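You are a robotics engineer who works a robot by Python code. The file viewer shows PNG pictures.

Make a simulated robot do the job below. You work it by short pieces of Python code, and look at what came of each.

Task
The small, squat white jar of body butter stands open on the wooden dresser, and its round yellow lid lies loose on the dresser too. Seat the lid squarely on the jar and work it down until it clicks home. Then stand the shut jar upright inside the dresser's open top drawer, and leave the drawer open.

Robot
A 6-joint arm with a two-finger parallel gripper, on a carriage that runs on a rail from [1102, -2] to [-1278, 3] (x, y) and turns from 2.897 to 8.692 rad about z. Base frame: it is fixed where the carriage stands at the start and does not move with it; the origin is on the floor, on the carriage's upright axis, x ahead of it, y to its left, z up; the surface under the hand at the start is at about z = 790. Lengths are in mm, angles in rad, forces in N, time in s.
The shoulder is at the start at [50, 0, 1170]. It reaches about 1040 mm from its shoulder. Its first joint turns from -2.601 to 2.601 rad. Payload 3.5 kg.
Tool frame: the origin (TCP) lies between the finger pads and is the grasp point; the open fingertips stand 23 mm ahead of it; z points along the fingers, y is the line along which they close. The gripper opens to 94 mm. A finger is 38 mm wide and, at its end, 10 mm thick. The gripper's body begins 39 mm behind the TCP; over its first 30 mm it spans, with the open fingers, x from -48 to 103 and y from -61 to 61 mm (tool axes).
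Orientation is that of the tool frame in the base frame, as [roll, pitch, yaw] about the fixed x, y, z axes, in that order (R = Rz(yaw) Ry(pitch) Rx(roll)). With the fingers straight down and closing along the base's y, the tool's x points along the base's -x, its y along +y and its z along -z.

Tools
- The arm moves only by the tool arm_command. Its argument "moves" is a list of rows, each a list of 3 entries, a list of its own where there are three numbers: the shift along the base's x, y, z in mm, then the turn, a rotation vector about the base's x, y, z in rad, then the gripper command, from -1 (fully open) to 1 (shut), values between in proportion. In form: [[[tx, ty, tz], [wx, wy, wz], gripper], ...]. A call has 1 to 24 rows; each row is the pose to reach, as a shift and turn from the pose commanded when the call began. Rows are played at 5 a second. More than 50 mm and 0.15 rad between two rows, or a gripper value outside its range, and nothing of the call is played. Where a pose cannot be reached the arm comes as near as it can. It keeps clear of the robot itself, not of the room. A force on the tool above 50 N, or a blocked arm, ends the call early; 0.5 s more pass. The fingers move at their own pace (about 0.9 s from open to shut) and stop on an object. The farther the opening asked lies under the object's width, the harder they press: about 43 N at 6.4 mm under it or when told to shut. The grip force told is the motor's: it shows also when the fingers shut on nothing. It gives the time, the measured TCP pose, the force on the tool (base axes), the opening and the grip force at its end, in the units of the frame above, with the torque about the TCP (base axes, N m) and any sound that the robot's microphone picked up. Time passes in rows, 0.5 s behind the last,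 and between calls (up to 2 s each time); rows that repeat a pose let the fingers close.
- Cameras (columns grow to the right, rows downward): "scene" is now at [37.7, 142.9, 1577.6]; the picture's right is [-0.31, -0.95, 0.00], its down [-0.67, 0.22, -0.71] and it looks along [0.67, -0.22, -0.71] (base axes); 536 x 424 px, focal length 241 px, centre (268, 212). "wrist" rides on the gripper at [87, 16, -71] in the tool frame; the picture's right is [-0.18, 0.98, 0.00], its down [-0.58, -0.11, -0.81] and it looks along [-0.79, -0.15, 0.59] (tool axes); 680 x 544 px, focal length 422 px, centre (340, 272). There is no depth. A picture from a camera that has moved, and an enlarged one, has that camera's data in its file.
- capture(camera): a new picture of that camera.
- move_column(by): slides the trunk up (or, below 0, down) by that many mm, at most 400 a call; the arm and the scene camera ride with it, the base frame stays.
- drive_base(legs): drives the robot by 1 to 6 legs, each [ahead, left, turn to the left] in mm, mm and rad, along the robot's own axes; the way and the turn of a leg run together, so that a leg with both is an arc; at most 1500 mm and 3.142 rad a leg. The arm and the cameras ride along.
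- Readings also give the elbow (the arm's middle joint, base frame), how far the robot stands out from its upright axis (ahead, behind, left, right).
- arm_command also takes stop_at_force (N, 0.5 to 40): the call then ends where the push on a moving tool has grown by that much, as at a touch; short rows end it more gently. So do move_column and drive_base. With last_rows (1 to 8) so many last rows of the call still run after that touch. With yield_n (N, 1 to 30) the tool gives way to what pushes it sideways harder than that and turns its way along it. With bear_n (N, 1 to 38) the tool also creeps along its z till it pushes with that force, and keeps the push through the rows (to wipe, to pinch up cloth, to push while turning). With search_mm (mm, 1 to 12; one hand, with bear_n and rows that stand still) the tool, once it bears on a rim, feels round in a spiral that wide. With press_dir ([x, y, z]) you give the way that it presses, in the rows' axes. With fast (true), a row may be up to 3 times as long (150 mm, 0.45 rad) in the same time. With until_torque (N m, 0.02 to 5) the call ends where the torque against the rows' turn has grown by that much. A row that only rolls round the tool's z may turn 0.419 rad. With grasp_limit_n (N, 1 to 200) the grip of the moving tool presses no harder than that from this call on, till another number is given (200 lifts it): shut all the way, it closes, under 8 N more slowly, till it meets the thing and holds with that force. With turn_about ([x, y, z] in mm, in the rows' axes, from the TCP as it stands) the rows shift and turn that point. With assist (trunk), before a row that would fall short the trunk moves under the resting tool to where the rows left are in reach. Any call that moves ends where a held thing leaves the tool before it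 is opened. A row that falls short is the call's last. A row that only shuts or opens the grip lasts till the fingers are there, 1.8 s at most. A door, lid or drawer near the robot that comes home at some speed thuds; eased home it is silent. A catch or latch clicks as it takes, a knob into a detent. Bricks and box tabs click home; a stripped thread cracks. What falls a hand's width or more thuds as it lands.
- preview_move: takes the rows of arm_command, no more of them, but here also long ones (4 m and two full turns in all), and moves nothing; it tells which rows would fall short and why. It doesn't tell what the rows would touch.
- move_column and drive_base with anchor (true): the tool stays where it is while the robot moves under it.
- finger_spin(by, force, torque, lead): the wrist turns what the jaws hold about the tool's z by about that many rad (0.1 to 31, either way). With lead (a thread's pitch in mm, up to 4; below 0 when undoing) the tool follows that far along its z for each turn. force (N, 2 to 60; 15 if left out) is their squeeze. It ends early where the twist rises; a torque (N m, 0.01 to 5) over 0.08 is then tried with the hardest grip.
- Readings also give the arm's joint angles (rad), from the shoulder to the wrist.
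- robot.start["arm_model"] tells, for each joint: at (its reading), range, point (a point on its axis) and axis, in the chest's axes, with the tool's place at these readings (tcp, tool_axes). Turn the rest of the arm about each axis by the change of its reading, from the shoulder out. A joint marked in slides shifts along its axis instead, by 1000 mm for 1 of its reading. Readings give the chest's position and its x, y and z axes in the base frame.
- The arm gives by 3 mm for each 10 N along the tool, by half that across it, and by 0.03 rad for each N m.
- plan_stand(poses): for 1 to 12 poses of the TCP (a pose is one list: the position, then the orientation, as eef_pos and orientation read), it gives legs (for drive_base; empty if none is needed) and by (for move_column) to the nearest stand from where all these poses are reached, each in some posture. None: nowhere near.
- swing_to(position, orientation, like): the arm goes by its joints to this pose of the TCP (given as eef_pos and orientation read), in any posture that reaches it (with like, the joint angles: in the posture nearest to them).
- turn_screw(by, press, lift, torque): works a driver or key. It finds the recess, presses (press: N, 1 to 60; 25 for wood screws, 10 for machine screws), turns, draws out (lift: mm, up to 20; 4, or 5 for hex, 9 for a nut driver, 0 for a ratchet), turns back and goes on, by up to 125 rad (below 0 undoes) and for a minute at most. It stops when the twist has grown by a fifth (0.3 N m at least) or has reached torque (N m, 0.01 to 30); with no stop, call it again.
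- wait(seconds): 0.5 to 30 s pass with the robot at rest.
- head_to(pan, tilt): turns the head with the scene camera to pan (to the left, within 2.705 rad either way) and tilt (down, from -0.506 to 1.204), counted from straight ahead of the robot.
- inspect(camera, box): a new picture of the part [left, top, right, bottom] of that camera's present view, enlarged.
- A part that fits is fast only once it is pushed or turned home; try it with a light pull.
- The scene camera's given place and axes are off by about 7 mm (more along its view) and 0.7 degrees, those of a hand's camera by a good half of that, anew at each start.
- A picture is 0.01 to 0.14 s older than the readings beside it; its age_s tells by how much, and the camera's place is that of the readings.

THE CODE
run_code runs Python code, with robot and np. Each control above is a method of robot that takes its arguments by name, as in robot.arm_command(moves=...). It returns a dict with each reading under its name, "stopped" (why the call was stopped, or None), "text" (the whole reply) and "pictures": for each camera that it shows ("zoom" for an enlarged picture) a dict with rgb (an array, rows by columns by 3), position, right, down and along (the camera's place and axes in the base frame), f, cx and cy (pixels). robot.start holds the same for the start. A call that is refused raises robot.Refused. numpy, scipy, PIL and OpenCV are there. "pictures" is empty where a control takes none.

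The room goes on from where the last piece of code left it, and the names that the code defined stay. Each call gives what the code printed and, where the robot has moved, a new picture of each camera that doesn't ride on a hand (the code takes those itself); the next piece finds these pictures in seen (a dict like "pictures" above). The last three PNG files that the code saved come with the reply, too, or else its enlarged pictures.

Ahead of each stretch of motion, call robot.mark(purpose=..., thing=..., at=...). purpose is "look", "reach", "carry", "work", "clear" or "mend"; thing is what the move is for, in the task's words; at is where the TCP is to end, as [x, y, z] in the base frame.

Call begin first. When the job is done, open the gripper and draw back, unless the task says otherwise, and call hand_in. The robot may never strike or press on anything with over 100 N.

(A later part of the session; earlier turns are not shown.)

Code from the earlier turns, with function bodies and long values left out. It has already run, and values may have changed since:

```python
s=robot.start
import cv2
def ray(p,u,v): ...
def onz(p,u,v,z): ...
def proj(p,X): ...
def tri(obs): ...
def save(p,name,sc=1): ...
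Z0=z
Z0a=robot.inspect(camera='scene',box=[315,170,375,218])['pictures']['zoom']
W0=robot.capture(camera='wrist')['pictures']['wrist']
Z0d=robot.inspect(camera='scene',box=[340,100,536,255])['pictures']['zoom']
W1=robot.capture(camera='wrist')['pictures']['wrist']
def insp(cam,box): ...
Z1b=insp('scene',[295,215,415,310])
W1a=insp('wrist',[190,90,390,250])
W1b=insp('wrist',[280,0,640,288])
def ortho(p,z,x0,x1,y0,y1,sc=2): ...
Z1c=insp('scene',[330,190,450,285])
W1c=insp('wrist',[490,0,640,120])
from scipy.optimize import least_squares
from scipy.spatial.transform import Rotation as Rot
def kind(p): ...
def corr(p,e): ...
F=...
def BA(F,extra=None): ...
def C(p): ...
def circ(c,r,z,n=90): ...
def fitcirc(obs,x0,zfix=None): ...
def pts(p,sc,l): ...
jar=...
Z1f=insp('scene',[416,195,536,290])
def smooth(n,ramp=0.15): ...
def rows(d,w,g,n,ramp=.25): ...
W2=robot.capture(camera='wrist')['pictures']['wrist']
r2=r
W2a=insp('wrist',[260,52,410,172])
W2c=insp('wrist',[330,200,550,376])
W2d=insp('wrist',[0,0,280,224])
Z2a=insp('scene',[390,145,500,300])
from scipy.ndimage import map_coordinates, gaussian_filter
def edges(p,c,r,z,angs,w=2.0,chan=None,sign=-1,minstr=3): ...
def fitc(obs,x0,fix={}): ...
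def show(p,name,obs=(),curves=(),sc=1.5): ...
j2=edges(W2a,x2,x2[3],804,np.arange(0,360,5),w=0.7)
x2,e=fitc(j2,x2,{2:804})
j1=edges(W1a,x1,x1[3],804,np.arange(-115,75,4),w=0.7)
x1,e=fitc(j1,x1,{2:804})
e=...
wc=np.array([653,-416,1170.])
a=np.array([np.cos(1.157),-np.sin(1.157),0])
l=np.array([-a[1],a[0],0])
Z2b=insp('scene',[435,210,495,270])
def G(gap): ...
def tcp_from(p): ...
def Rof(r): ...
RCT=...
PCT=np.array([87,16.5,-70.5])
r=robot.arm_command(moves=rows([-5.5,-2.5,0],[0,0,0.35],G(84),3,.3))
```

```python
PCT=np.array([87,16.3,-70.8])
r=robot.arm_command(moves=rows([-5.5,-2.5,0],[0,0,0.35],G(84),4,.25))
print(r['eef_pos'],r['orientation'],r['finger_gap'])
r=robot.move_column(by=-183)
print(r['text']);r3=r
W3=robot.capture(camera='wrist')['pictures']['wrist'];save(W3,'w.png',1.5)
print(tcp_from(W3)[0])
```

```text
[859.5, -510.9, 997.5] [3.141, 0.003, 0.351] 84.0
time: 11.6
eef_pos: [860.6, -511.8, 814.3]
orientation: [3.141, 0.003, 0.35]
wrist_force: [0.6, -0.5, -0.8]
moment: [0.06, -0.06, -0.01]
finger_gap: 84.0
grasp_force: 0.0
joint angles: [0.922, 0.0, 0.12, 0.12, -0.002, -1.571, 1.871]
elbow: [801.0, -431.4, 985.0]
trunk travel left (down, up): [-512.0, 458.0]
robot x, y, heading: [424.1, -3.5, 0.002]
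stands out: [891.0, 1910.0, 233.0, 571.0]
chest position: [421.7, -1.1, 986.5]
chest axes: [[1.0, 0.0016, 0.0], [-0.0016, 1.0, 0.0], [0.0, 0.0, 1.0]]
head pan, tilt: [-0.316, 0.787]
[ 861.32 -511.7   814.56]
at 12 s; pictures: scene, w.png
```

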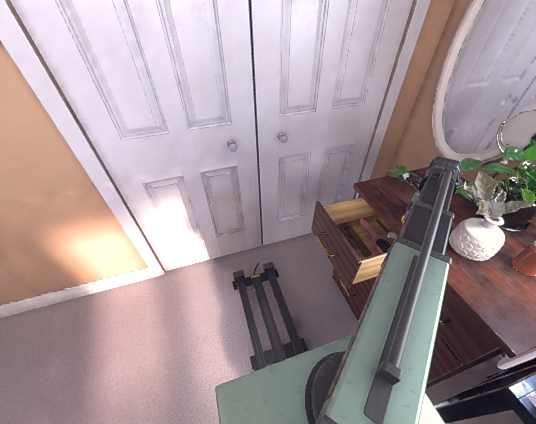

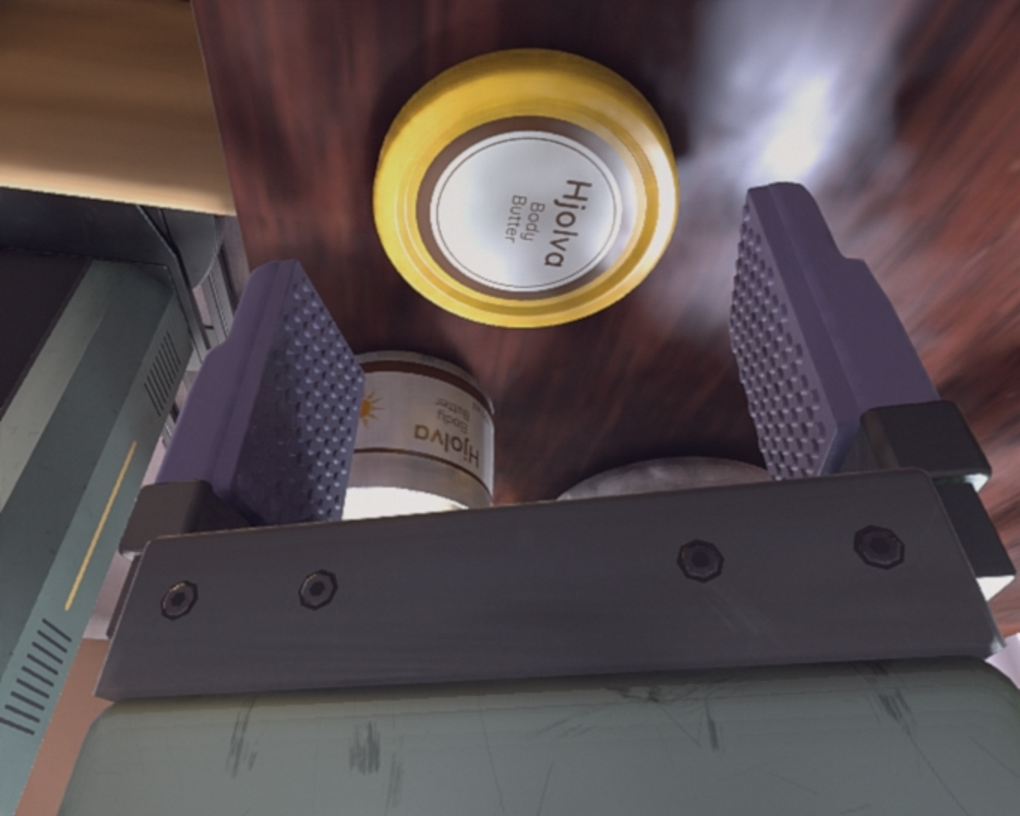

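```python
W3a=insp('wrist',[220,22,480,230])
W3l=insp('wrist',[110,160,290,304]);W3r=insp('wrist',[440,105,620,249])
blue=lambda im: im[...,2]
def labelfit(p,c,z,angs,w0=2.0):
    x=np.array([c[0],c[1],z,22.0])
    for w in (w0,.8,.5):
        o=edges(p,x,x[3],z,angs,w=w,chan=blue)
        x,e=fitc(o,x,{2:z})
    return x,e,o
l3=pts(W3,1.5,[(430,212),(460,152),(530,130),(600,165),(622,212),(590,270),(525,293),(460,268)])
x3,_=fitc(l3,[861,-512,766.7,22],{2:766.7});print(x3)
x3,e,o3=labelfit(W3a,x3,766.7,np.arange(0,360,5),.8);print(x3,e)
x1,e,o1=labelfit(W1a,[860.9,-512.3],766.7,np.arange(-170,130,5),1.2);print(x1,e)
print(fitc(o1+o3,x3))
show(W3a,'a.png',o3,[circ(x3,34.7,766.7),circ(x3,34.7,757)])
save(W3l,'b.png',1.5);save(W3r,'c.png',1.5)
```

```text
[ 861.29 -511.92  766.7    22.11]
[ 861.22 -512.    766.7    21.99] 0.011169521236295665
[ 861.35 -512.58  766.7    22.13] 0.031113276585692518
(array([ 861.26, -512.25,  766.79,   22.05]), 0.19426514525598648)
at 12 s; pictures: a.png, b.png, c.png
```

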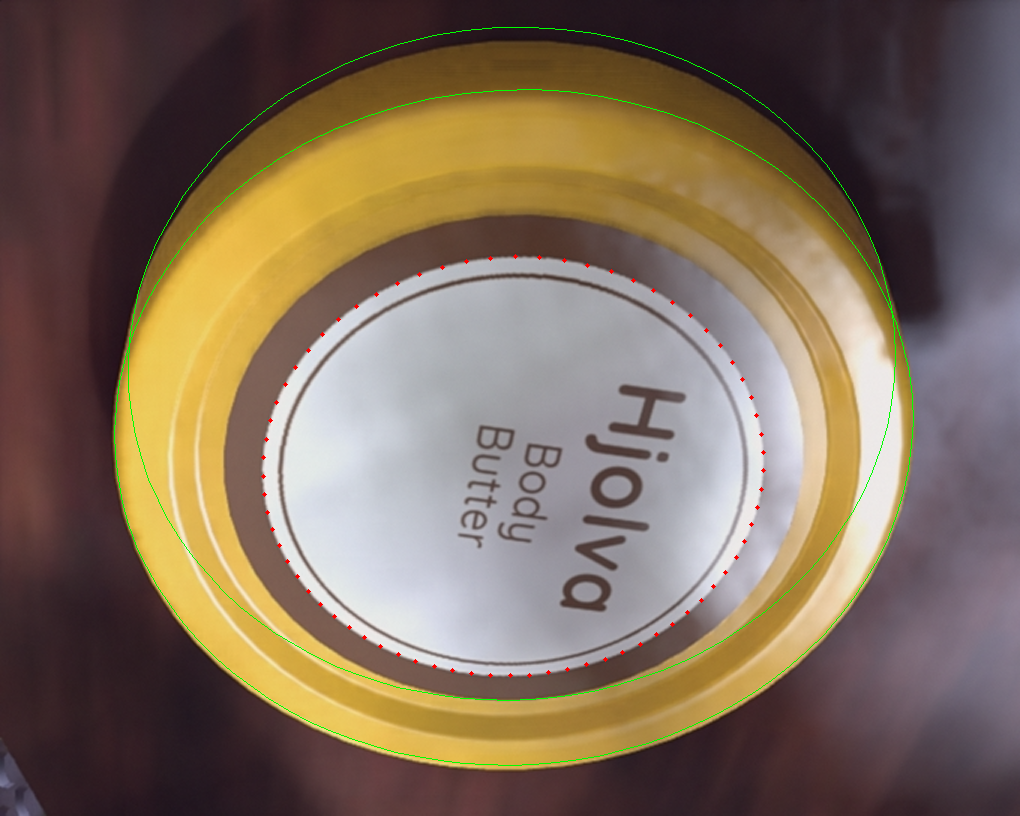

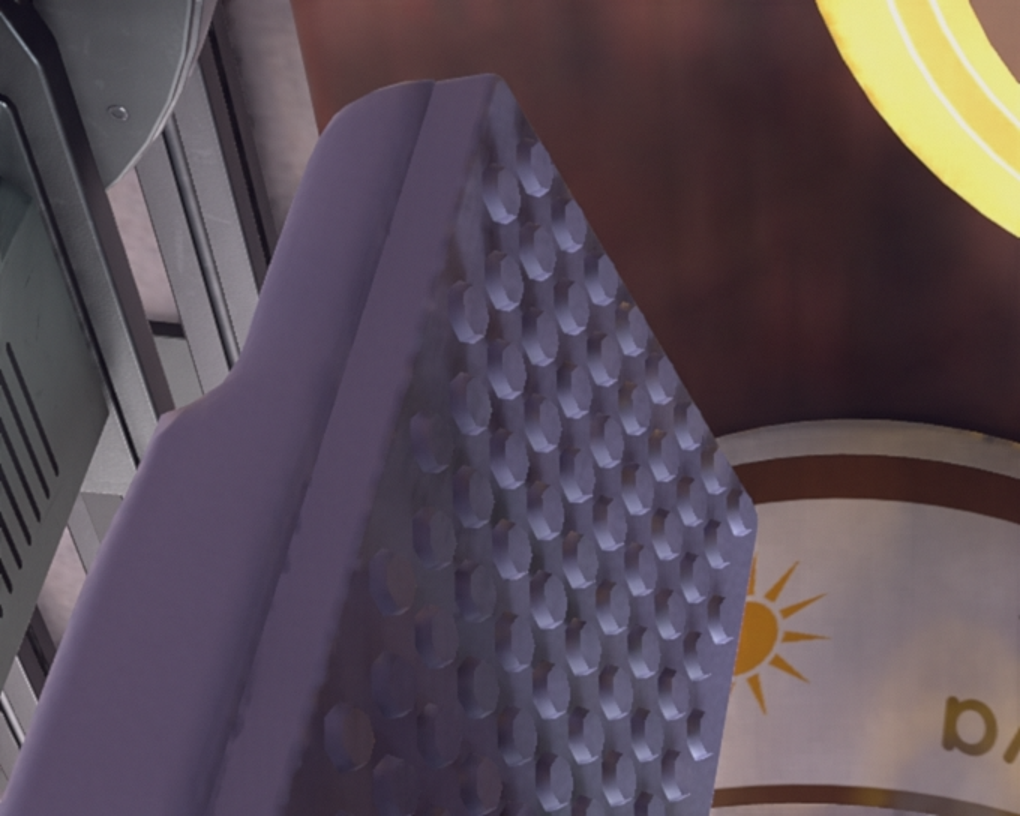

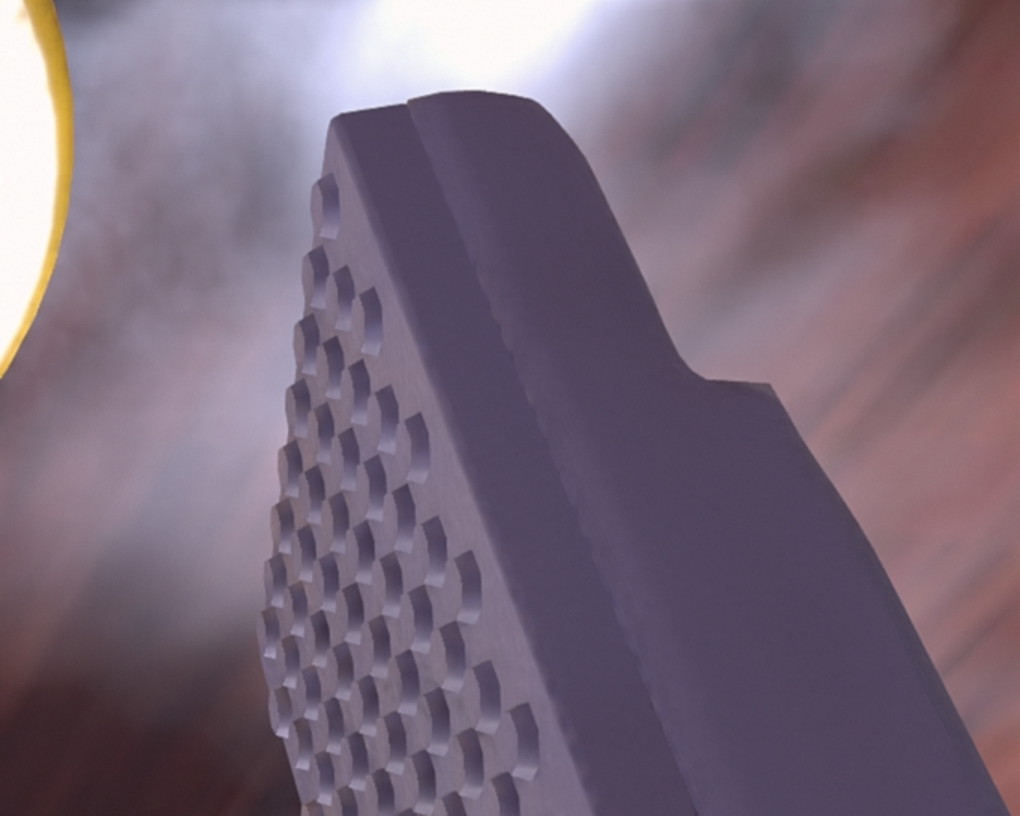

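```python
T,Rt=tcp_from(W3)
def intool(p,u,v,axis,val):
    T,Rt=tcp_from(p);o,d=ray(C(p),u,v);o=Rt.T@(o-T);d=Rt.T@d
    return o+d*(val-o[axis])/d[axis]
for yy in (42,42.6):
    print(intool(W3l,498/1.5,73/1.5,1,-yy),intool(W3l,758/1.5,512/1.5,1,-yy),intool(W3r,332/1.5,117/1.5,1,yy))
print(intool(W3l,498/1.5,73/1.5,2,23),intool(W3l,758/1.5,512/1.5,2,23),intool(W3r,332/1.5,117/1.5,2,23))
red=lambda im: im[...,0]+im[...,1]-im[...,2]
ob=edges(W3a,x3,34.5,758.5,np.arange(-45,85,4),w=1.5,chan=red)
for rr in (34,34.5): print('lid bottom',fitc(ob,[*x3[:2],758,rr],{0:x3[0],1:x3[1],3:rr}))
print(fitc(ob,[*x3[:2],758,34.5],{0:x3[0],1:x3[1]}))
jb=edges(W2a,[771.65,-485.95],31,757.5,np.arange(-70,45,4),w=2)
jb1=edges(W1a,[771.65,-485.95],31,757.5,np.arange(110,215,4),w=2)
jb3=edges(W3,[771.65,-485.95],31,757.5,np.arange(-70,15,4),w=2)
print('jar base',fitc(jb+jb1+jb3,[771.6,-486,757,31]),fitc(jb,[771.6,-486,757,31],{0:771.65,1:-485.95}),fitc(jb3,[771.6,-486,757,31],{0:771.65,1:-485.95}))
```

```text
[ 18.73 -42.    22.16] [-17.57 -42.    22.25] [19.07 42.   21.43]
[ 17.94 -42.6   23.2 ] [-18.75 -42.6   23.29] [17.55 42.6  23.43]
[ 18.1  -42.48  23.  ] [-18.41 -42.43  23.  ] [17.88 42.47 23.  ]
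lid bottom (array([ 861.22, -512.  ,  757.36,   34.  ]), 0.15731032896579933)
lid bottom (array([ 861.22, -512.  ,  758.65,   34.5 ]), 0.0760135774623194)
(array([ 861.22, -512.  ,  759.55,   34.83]), 0.017438349498554828)
jar base (array([ 771.04, -486.02,  752.7 ,   28.7 ]), 0.43933364140526976) (array([ 771.65, -485.95,  752.76,   28.15]), 0.2895922645599853) (array([ 771.65, -485.95,  752.58,   29.39]), 0.2927327566743738)
at 12 s; pictures: none, as the robot has not moved
```

```python
r=robot.move_column(by=-31,stop_at_force=4)
print(r['text'])
r=robot.arm_command(moves=[[[0,0,0],[0,0,0],1]])
print(r['text']);r4=r
W4=robot.capture(camera='wrist')['pictures']['wrist'];save(W4,'w.png',1.5)
print(tcp_from(W4)[0])
```

```text
time: 14.1
eef_pos: [860.1, -511.7, 783.9]
orientation: [3.141, 0.003, 0.35]
wrist_force: [0.8, -0.3, -0.1]
moment: [0.05, -0.03, 0.02]
finger_gap: 84.0
grasp_force: 0.0
joint angles: [0.922, 0.0, 0.12, 0.12, 0.0, -1.571, 1.871]
elbow: [801.1, -430.6, 957.0]
trunk travel left (down, up): [-481.0, 489.0]
robot x, y, heading: [424.1, -3.5, 0.002]
stands out: [891.0, 1910.0, 233.0, 571.0]
chest position: [421.4, -0.9, 955.7]
chest axes: [[1.0, 0.0016, 0.0], [-0.0016, 1.0, 0.0], [0.0, 0.0, 1.0]]
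head pan, tilt: [-0.316, 0.787]
time: 15.6
eef_pos: [860.1, -511.6, 784.0]
orientation: [-3.14, 0.003, 0.35]
wrist_force: [1.1, -1.0, 0.4]
mean force: [0.09, 0.12, 0.41]
moment: [0.05, 0.03, -0.01]
finger_gap: 70.7
grasp_force: 43.0
joint angles: [0.922, 0.0, 0.12, 0.12, 0.0, -1.573, 1.871]
elbow: [801.1, -430.6, 957.0]
joints allow a turn about the tool's z of: [1.047, -4.887]
trunk travel left (down, up): [-481.0, 489.0]
robot x, y, heading: [424.1, -3.5, 0.002]
stands out: [891.0, 1910.0, 233.0, 566.0]
chest position: [421.3, -0.8, 955.8]
chest axes: [[1.0, 0.0016, 0.0], [-0.0016, 1.0, 0.0], [0.0, 0.0, 1.0]]
head pan, tilt: [-0.316, 0.787]
[ 860.5  -511.02  783.6 ]
at 16 s; pictures: scene, w.png
```

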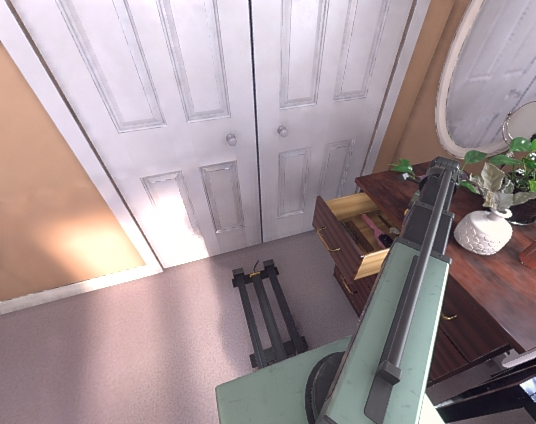

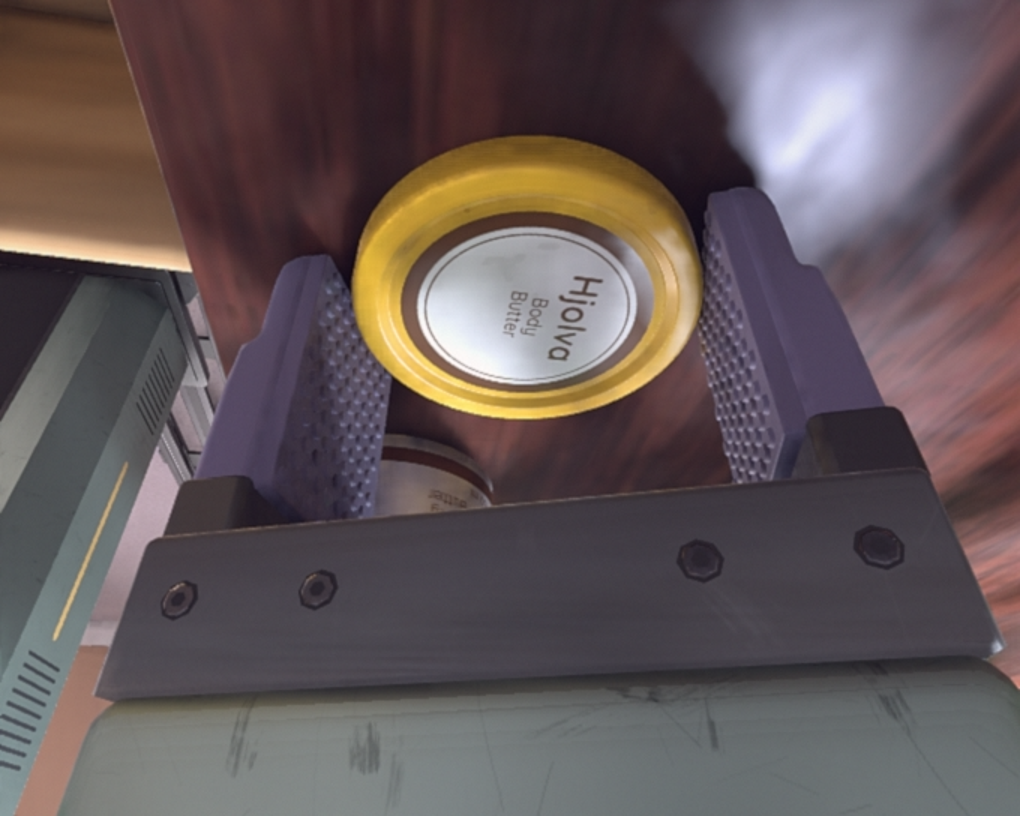

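```python
def toolpic(p):
    # the picture with its camera in the tool frame, turned so that z is up (x as tool x)
    q=dict(p);M=np.diag([1,-1,-1.])
    q['position']=M@PCT;q['right'],q['down'],q['along']=(M@RCT).T
    return q
def fit3d(obs,x0,rad):
    R=[ray(C(p),u,v) for p,u,v in obs];O=np.array([a for a,b in R]);D=np.array([b for a,b in R])
    def res(x):
        n=np.array([x[3],x[4],1]);t=((x[:3]-O)@n)/(D@n)
        return np.linalg.norm(O+D*t[:,None]-x[:3],axis=1)-rad
    so=least_squares(res,np.r_[x0[:3],0,0],loss='soft_l1',f_scale=.1)
    return so.x[:3],np.degrees(so.x[3:]),float(np.median(abs(so.fun)))
def lid_in_hand(c=(0.6,0),z=-17,rad=22.03):
    p=toolpic(insp('wrist',[220,75,480,283]))
    x,e,o=labelfit(p,c,z,np.arange(0,360,4),1.0)
    return fit3d(o,x,rad)
print(lid_in_hand())
robot.mark(purpose='carry',thing='round yellow lid',at=[772,-486,830])
r=robot.move_column(by=71)
print(r['eef_pos'],r['stopped'],r['finger_gap'])
d=np.array([771.1-860.7,-485.8+511.6])
mv=[[[d[0]*t,d[1]*(1-(1-t)**2.5),0],[0,0,0],1] for t in smooth(7,.35)]
r=robot.arm_command(moves=mv)
print(r['text']);r5=r
W5=robot.capture(camera='wrist')['pictures']['wrist'];save(W5,'w.png',1.5)
print(tcp_from(W5)[0]);print(lid_in_hand())
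```

```text
(array([ -0.27,   0.11, -17.26]), array([-0.  ,  0.04]), 0.008266695175604966)
[860.9, -510.8, 854.9] None 70.7
time: 18.6
eef_pos: [770.7, -486.1, 856.8]
orientation: [3.141, 0.001, 0.35]
wrist_force: [-0.2, 0.8, -0.1]
moment: [-0.01, 0.05, -0.04]
finger_gap: 70.7
grasp_force: 42.6
joint angles: [1.021, 0.0, 0.086, 0.086, 0.0, -1.573, 1.773]
elbow: [716.5, -399.0, 1027.2]
joints allow a turn about the tool's z of: [1.222, -4.712]
trunk travel left (down, up): [-552.0, 418.0]
robot x, y, heading: [424.1, -3.5, 0.002]
stands out: [891.0, 1910.0, 233.0, 540.0]
chest position: [420.9, -1.1, 1027.0]
chest axes: [[1.0, 0.0016, 0.0001], [-0.0016, 1.0, 0.0], [-0.0001, 0.0, 1.0]]
head pan, tilt: [-0.316, 0.787]
[ 770.55 -486.86  855.65]
(array([ -0.26,   0.1 , -17.24]), array([-0.01,  0.06]), 0.00830926271446053)
at 19 s; pictures: scene, w.png
```

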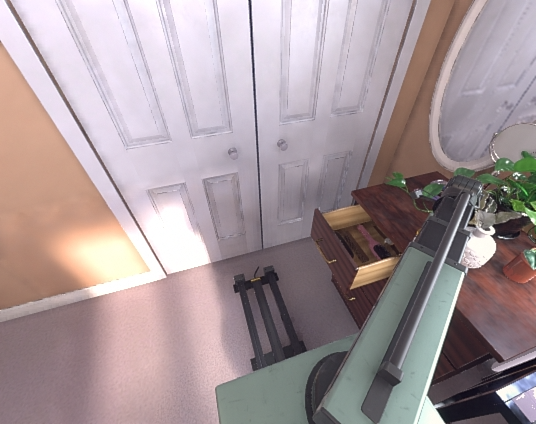

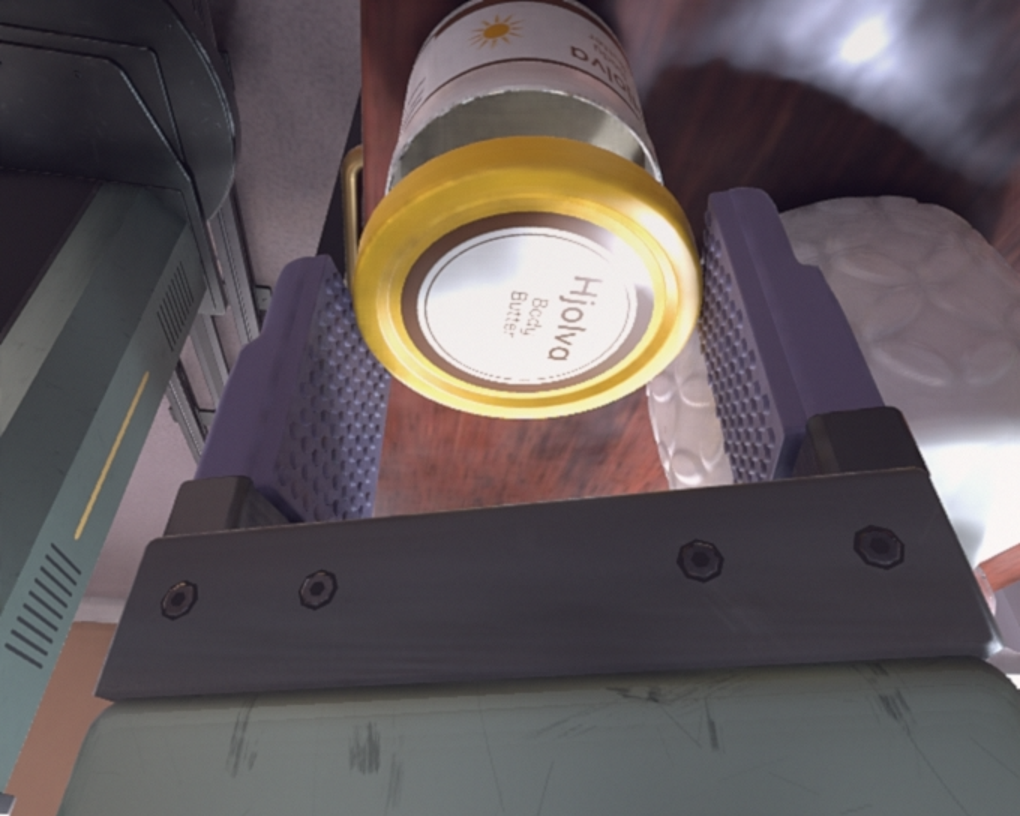

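```python
W5a=insp('wrist',[240,0,460,176]);P5=toolpic(W5a)
o=pts(W5,1.5,[(389,178),(398,152),(440,112),(520,90),(600,107),(640,140),(658,175)])
print(fitc(o,[771.6,-486,809,31.7],{2:809}))
show(W5a,'a.png',[],[circ([771.65,-485.95],31.7,809)]);save(W5a,'b.png',1.5)
```

```text
(array([ 769.9 , -486.4 ,  809.  ,   31.74]), 0.09982139244342747)
at 19 s; pictures: a.png, b.png
```

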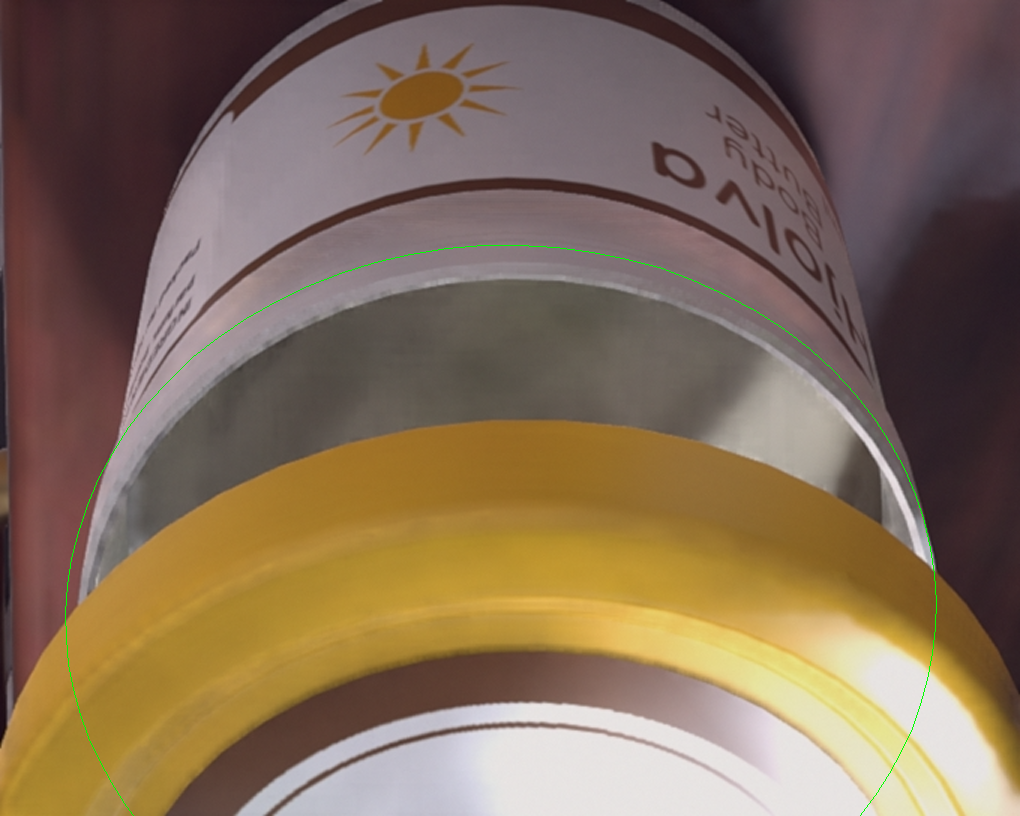

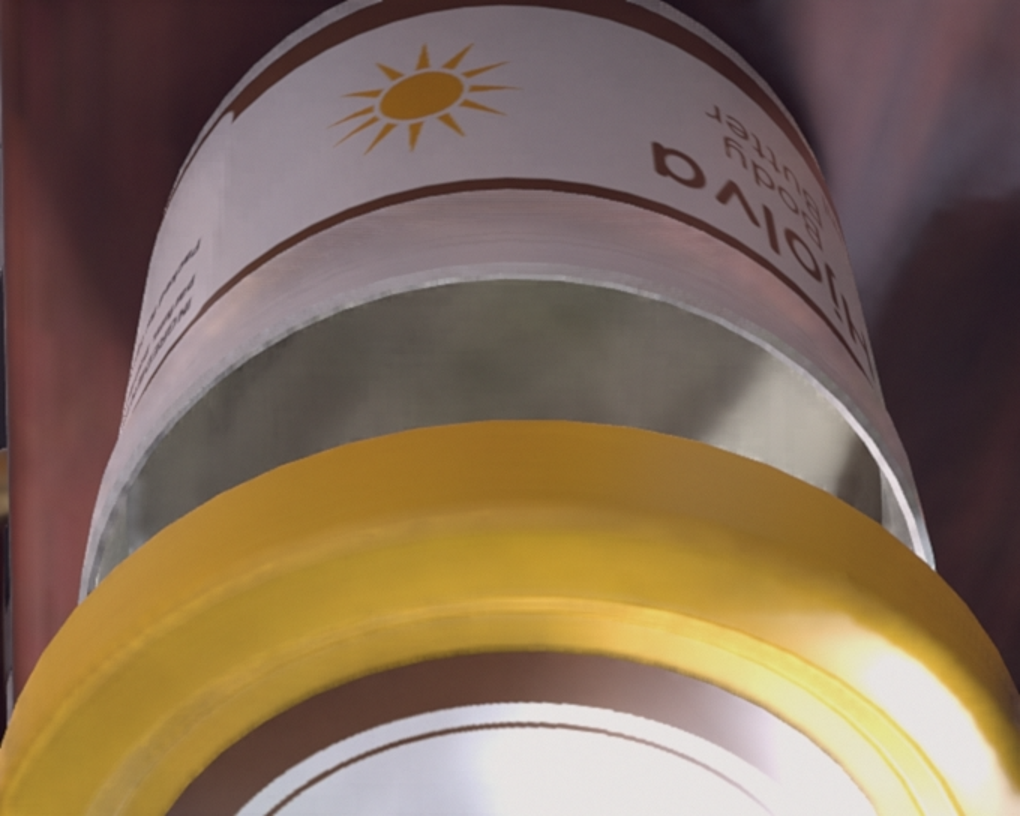

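```python
J=np.array([771.65,-485.95,809.02])
print('outer W2',fitc(j2,[*J,31.7],{2:809.02}))
oi=edges(W2a,J,30.7,809.02,np.arange(100,260,4),w=.6,sign=1);xi,e=fitc(oi,[*J,30.7],{0:J[0],1:J[1],2:J[2]});print('inner W2',xi,e)
ol=pts(W2a,1.5,[(262,376),(330,295),(420,251),(520,239),(620,258),(700,301),(765,380)])
xl,e=fitc(ol,[J[0],J[1],793,31],{0:J[0],1:J[1]});ol=edges(W2a,xl,xl[3],xl[2],np.arange(-75,50,3),w=.5);xl,e=fitc(ol,xl,{0:J[0],1:J[1]});print('line W2',xl,e)
oi5=pts(P5,1.5,[(99,570),(150,455),(250,357),(380,296),(520,279),(680,311),(800,382),(880,478),(915,548)])
x,e=fitc(oi5,[0,0,-46.5,30.7],{2:-46.5});oi5=edges(P5,x,x[3],x[2],np.arange(-70,60,2),w=.4,sign=1)
oo5=pts(P5,1.5,[(80,598),(84,560),(92,520),(934,565),(927,530)])
for zz in (-45,-46,-47,-48): print(fitc(oi5,x,{2:zz}))
print('r fixed',fitc(oi5,x,{3:xi[3]}))
ol5=pts(P5,1.5,[(215,302),(300,240),(400,202),(520,190),(650,210),(760,266),(840,343)])
x,e=fitc(ol5,[0,0,-62,31],{3:xl[3]});ol5=edges(P5,x,x[3],x[2],np.arange(-70,50,2),w=.4)
print('line',fitc(ol5,x,{3:xl[3]}),fitc(ol5,x,{2:xl[2]-855.2}))
```

```text
outer W2 (array([ 771.68, -485.85,  809.02,   31.69]), 0.023221565872649563)
inner W2 [ 771.65 -485.95  809.02   30.51] 0.08249999999989477
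line W2 [ 771.65 -485.95  797.69   30.74] 0.0567456073677608
(array([  1.3 ,   0.07, -45.  ,  30.37]), 0.04409290676682076)
(array([  0.55,   0.19, -46.  ,  30.62]), 0.04436361404134814)
(array([ -0.21,   0.3 , -47.  ,  30.87]), 0.04463187118647127)
(array([ -0.97,   0.41, -48.  ,  31.13]), 0.04489770173459462)
r fixed (array([  0.91,   0.13, -45.5 ,  30.51]), 0.044890387084265626)
line (array([  0.48,   0.06, -57.4 ,  30.74]), 0.009551477513600304) (array([  0.41,   0.07, -57.51,  30.77]), 0.00931381383726304)
at 19 s; pictures: none, as the robot has not moved
```

```python
def brief(r):
    print('\n'.join(l for l in r['text'].split('\n') if not l.startswith(('joint','elbow','trunk','robot x','stands','chest a','head'))))
r=robot.arm_command(moves=[[[0.7,0.25,0],[0,0,0],1]])
P=toolpic(insp('wrist',[240,0,460,176]))
x=np.array([0,0,-57.4,xl[3]])
for w in (.7,.4):
    x,e=fitc(edges(P,x,x[3],x[2],np.arange(-70,50,2),w=w),x,{3:xl[3]})
print(x,e)
r=robot.move_column(by=-28,stop_at_force=4)
brief(r)
W6=robot.capture(camera='wrist')['pictures']['wrist'];save(W6,'w.png',1.5)
print(tcp_from(W6)[0]);print(lid_in_hand())
```

```text
[  1.8   -0.51 -53.64  30.74] 0.12292083389329633
time: 21.4
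eef_pos: [772.4, -486.2, 827.6]
orientation: [-3.14, 0.003, 0.35]
wrist_force: [-0.7, -0.1, -1.1]
moment: [0.02, 0.02, -0.01]
finger_gap: 70.7
grasp_force: 42.9
chest position: [422.0, -0.2, 999.8]
heard: snap
stopped: the force on the tool changed by as much as was asked; the commanded pose is now the measured one
[ 770.95 -485.53  827.45]
(array([ -0.25,   0.09, -17.24]), array([-0.01,  0.03]), 0.007828407890739797)
at 21 s; pictures: scene, w.png
```

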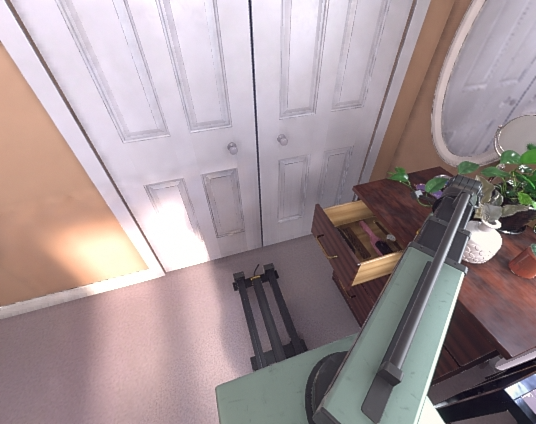

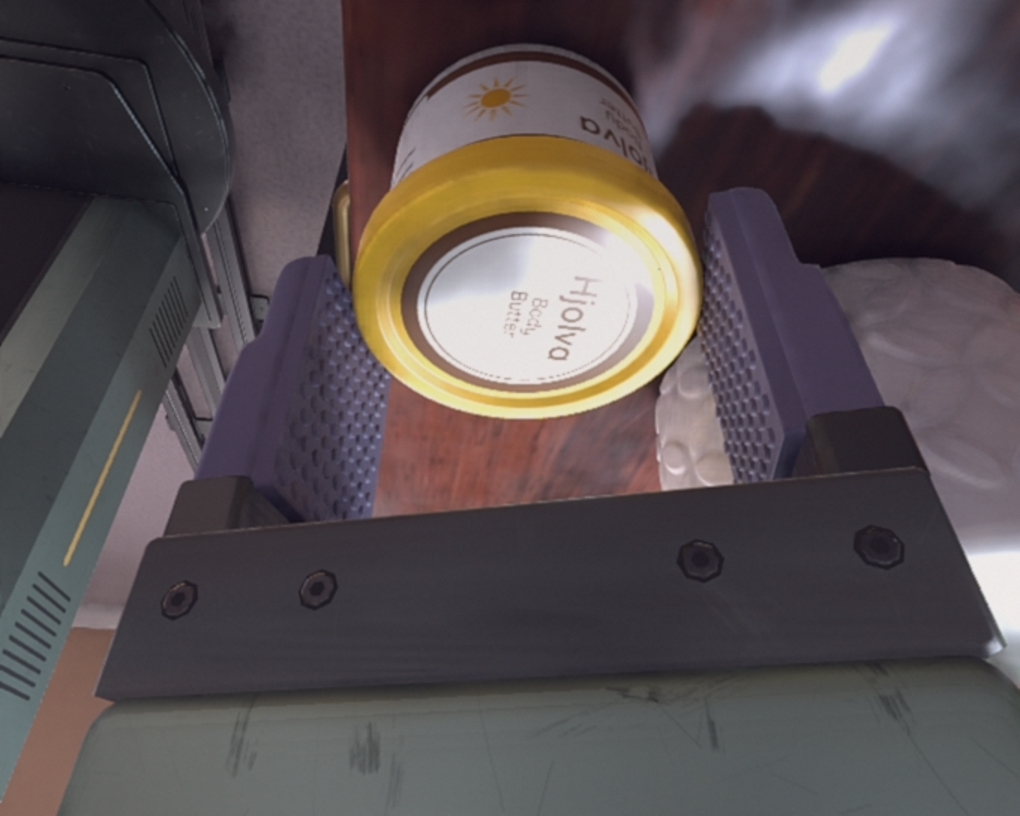

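```python
robot.mark(purpose='work',thing='round yellow lid',at=[771.5,-486,826])
r=robot.move_column(by=-6,stop_at_force=20)
brief(r)
W7=robot.capture(camera='wrist')['pictures']['wrist'];save(W7,'w.png',1.5)
W7a=insp('wrist',[240,20,460,196])
print(tcp_from(W7)[0]);print(lid_in_hand())
```

```text
time: 22.4
eef_pos: [771.3, -486.2, 827.0]
orientation: [3.141, 0.001, 0.35]
wrist_force: [-1.0, 2.2, 22.8]
moment: [0.0, -0.03, -0.02]
finger_gap: 70.7
grasp_force: 43.1
chest position: [421.1, 0.9, 999.4]
stopped: the force on the tool changed by as much as was asked; the commanded pose is now the measured one
[ 772.79 -487.39  826.53]
(array([ -0.25,   0.13, -17.15]), array([ 0.  , -0.11]), 0.008214994041713553)
at 22 s; pictures: scene, w.png
```

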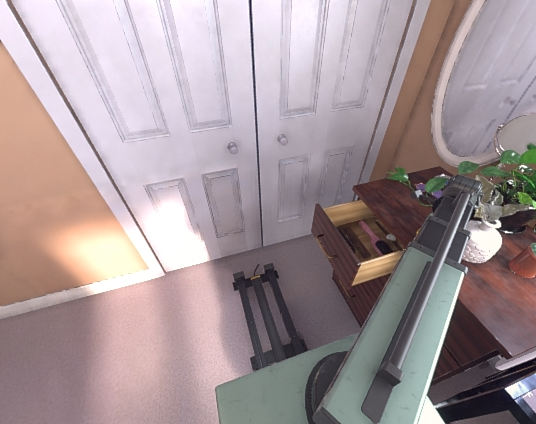

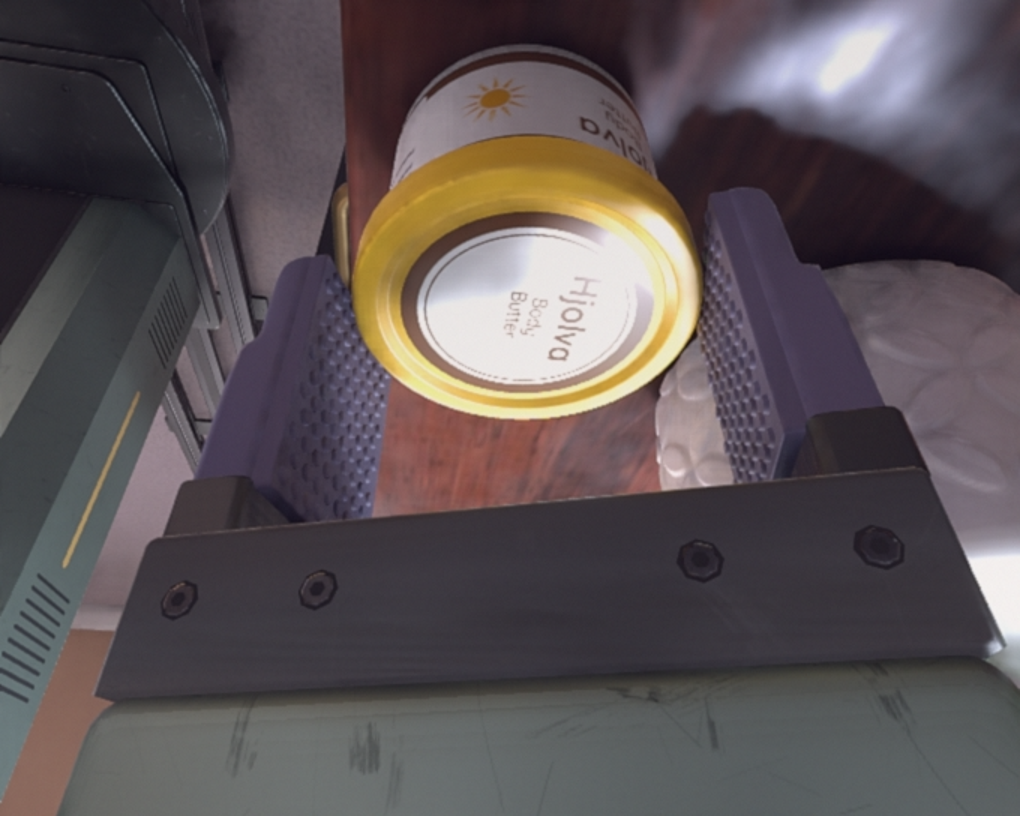

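```python
robot.mark(purpose='carry',thing='shut jar of body butter',at=[864,-357,640])
r=robot.move_column(by=20,stop_at_force=35)
brief(r)
W8=robot.capture(camera='wrist')['pictures']['wrist'];save(W8,'w.png',1.5)
W8a=insp('wrist',[240,20,460,196])
print(tcp_from(W8)[0]);print(lid_in_hand())
save(np.hstack([W7a['rgb'][:300],W8a['rgb'][:300]]),'a.png',1)
```

```text
time: 24.2
eef_pos: [772.1, -487.0, 846.8]
orientation: [-3.14, 0.003, 0.35]
wrist_force: [0.0, -0.6, -0.8]
moment: [0.0, -0.01, -0.01]
finger_gap: 70.7
grasp_force: 42.9
chest position: [422.7, -0.4, 1017.6]
[ 771.42 -488.    846.78]
(array([ -0.25,   0.13, -17.15]), array([ 0. , -0.1]), 0.009072697072156188)
at 24 s; pictures: scene, w.png, a.png
```

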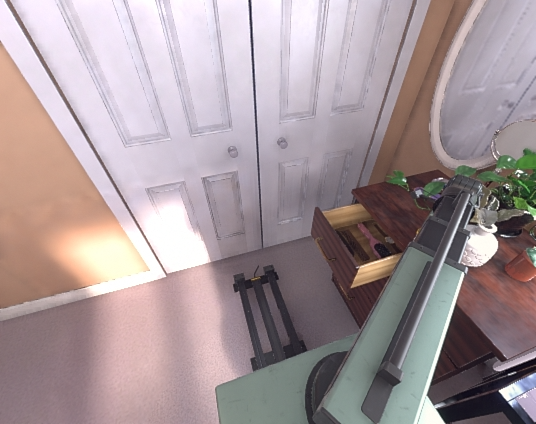

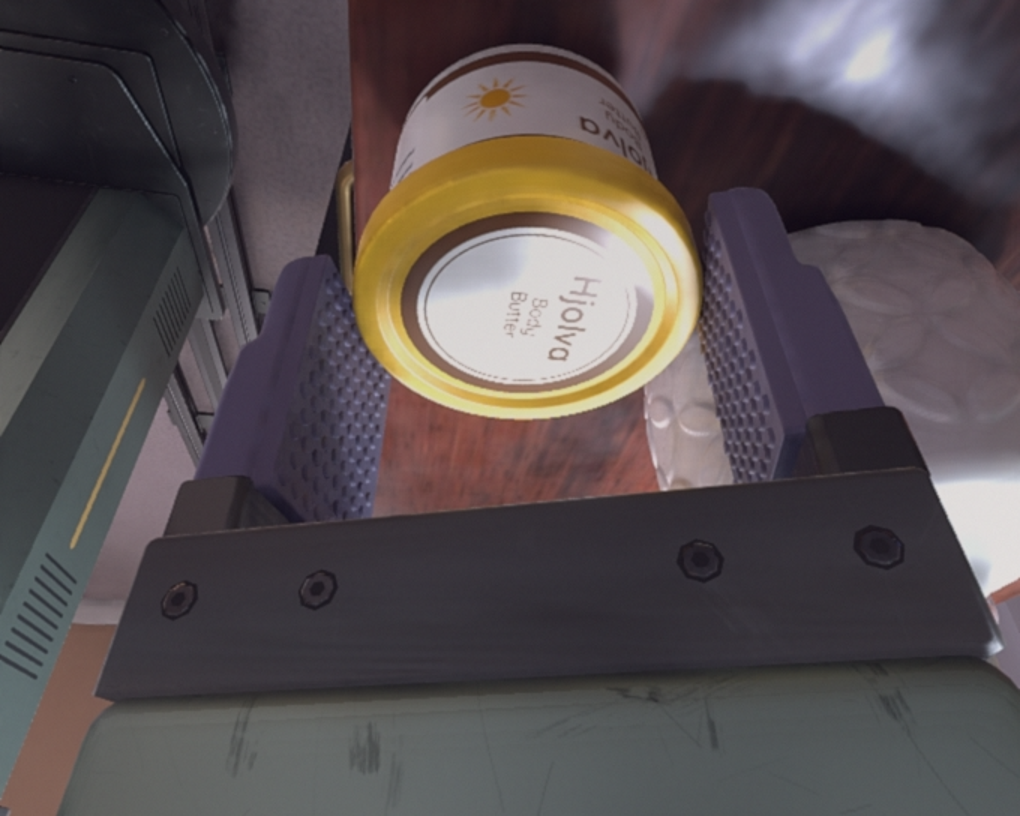

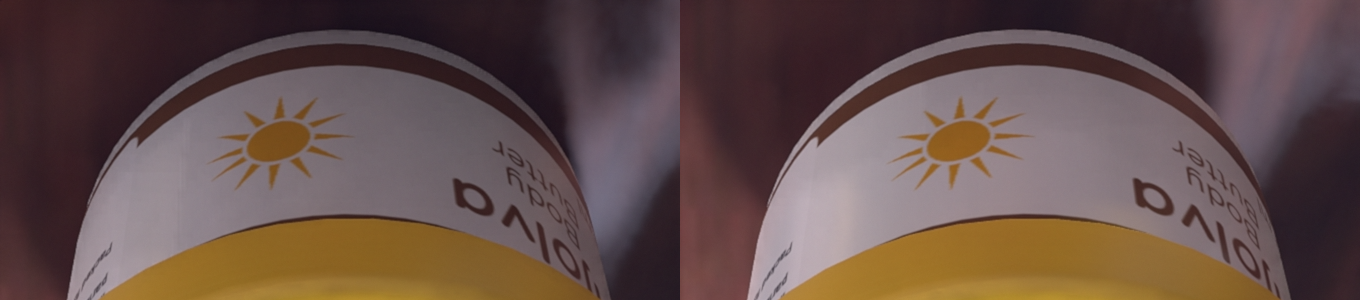

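```python
print('inner near-front top corner',tri([(C(W2),155/1.5,103/1.5),(C(W1c),140/1.5,633/1.5)]))
print('near wall inner top edge',onz(C(W1b),400/1.5,307/1.5,705),onz(C(Z1b),600/2,607/2,705))
print('front wall floor',onz(C(W1b),553/1.5,290/1.5,568),onz(C(W1b),535/1.5,577/1.5,568))
print('dresser edge',onz(C(W1),520/1.5,240/1.5,758),onz(C(W1),548/1.5,375/1.5,758),onz(C(W3),210/1.5,90/1.5,758))
for zz in (570,585): print('case end',onz(C(W1b),443/1.5,328/1.5,zz),onz(C(Z1b),438/2,566/2,zz))
print('comb corner',onz(C(Z1b),527/2,584/2,570),onz(C(Z1b),586/2,562/2,570))
Z8=insp('scene',[305,200,405,295]);save(Z8,'a.png',2);save(W2d,'b.png',1.5)
Zh=insp('scene',[415,170,505,260]);save(Zh,'c.png',2)
```

```text
inner near-front top corner (array([ 804.48, -284.9 ,  706.18]), [array([ 2. , -0.2]), array([7.6, 2.7])])
near wall inner top edge [ 804.91 -368.35  705.  ] [ 806.29 -342.63  705.  ]
front wall floor [ 900.06 -286.04  568.  ] [1085.9  -283.51  568.  ]
dresser edge [ 810.25 -442.43  758.  ] [ 942.78 -443.2   758.  ] [ 876.23 -443.02  758.  ]
case end [ 909.29 -336.05  570.  ] [ 907.36 -352.44  570.  ]
case end [ 898.89 -338.05  585.  ] [ 900.62 -344.97  585.  ]
comb corner [ 883.8  -390.52  570.  ] [ 885.28 -426.51  570.  ]
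at 24 s; pictures: a.png, b.png, c.png
```

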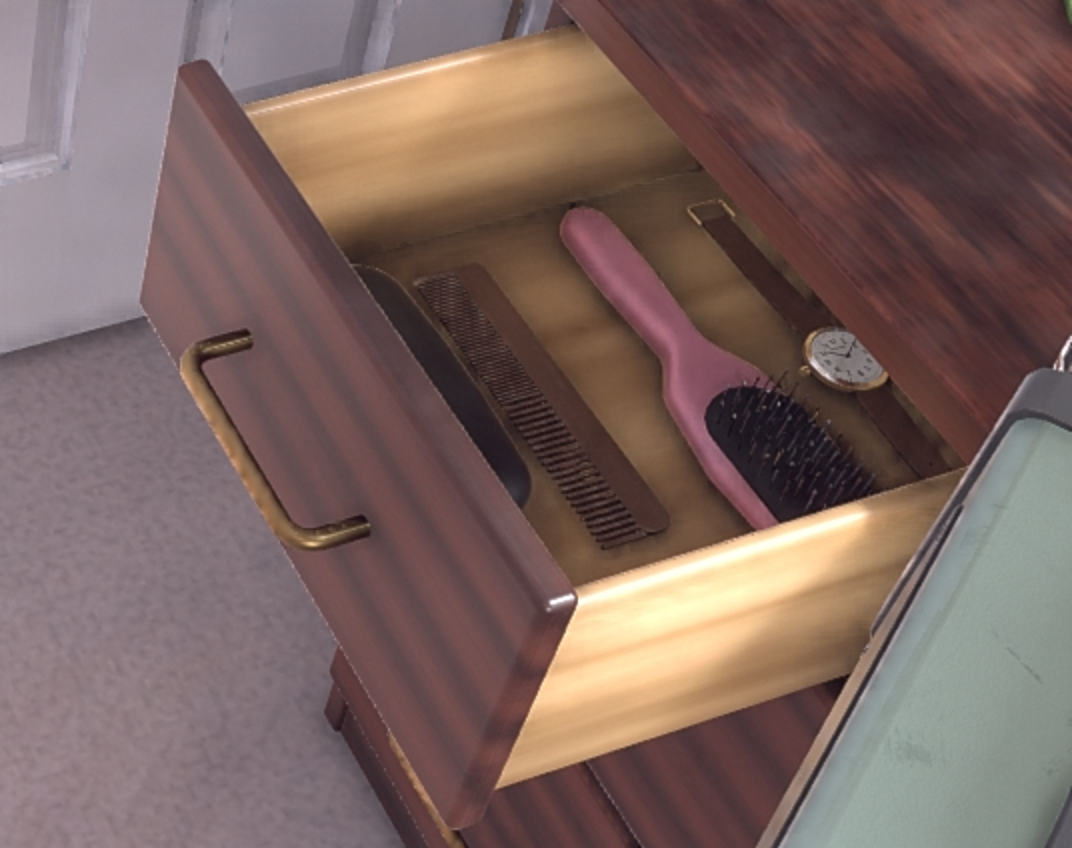

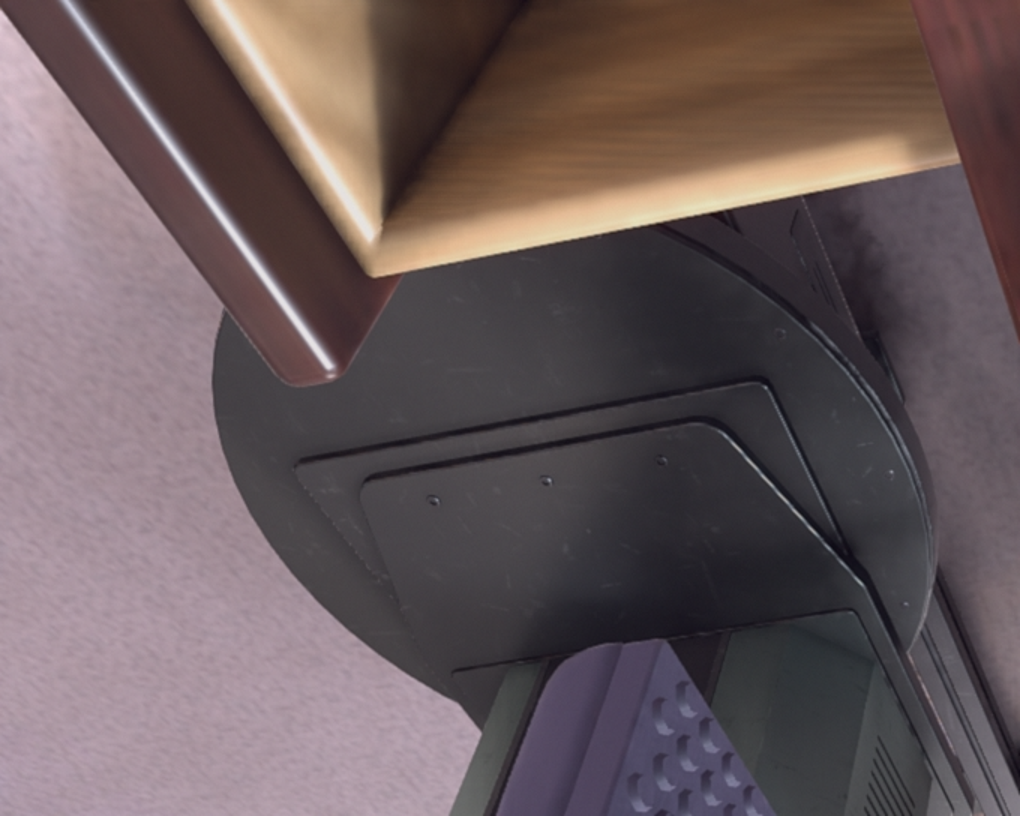

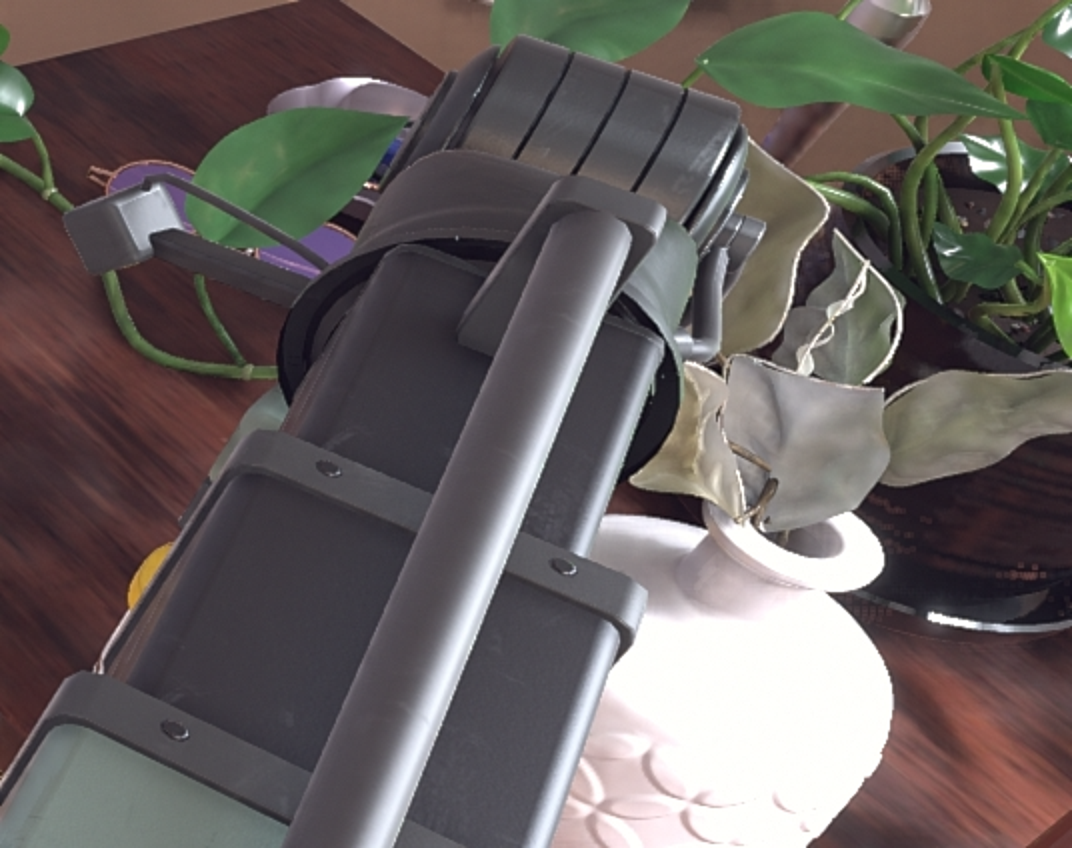

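```python
robot.mark(purpose='carry',thing='shut jar of body butter',at=[861,-358,636])
r=robot.arm_command(moves=rows([89.3,129.2,0],[0,0,-0.352],1,10,.4))
brief(r)
W9=robot.capture(camera='wrist')['pictures']['wrist'];save(W9,'w.png',1.5)
print(tcp_from(W9)[0]);print(lid_in_hand())
def seg(a,b): return np.linspace(a,b,10)
show(W9,'a.png',[],[seg([806,-286,706],[806,-440,706]),seg([806,-286,706],[890,-286,706]),seg([806,-286,706],[806,-286,567]),seg([806,-286,567],[806,-440,567]),seg([600,-442,758],[900,-443,758])])
```

```text
time: 26.5
eef_pos: [862.1, -357.9, 847.1]
orientation: [-3.141, 0.002, -0.001]
wrist_force: [0.4, -0.5, -2.2]
moment: [0.0, -0.01, 0.03]
finger_gap: 70.7
grasp_force: 43.0
chest position: [422.7, -0.4, 1017.5]
[ 861.97 -358.58  845.56]
(array([ -0.26,   0.14, -17.18]), array([ 0.01, -0.05]), 0.009808080522867968)
at 27 s; pictures: scene, w.png, a.png
```

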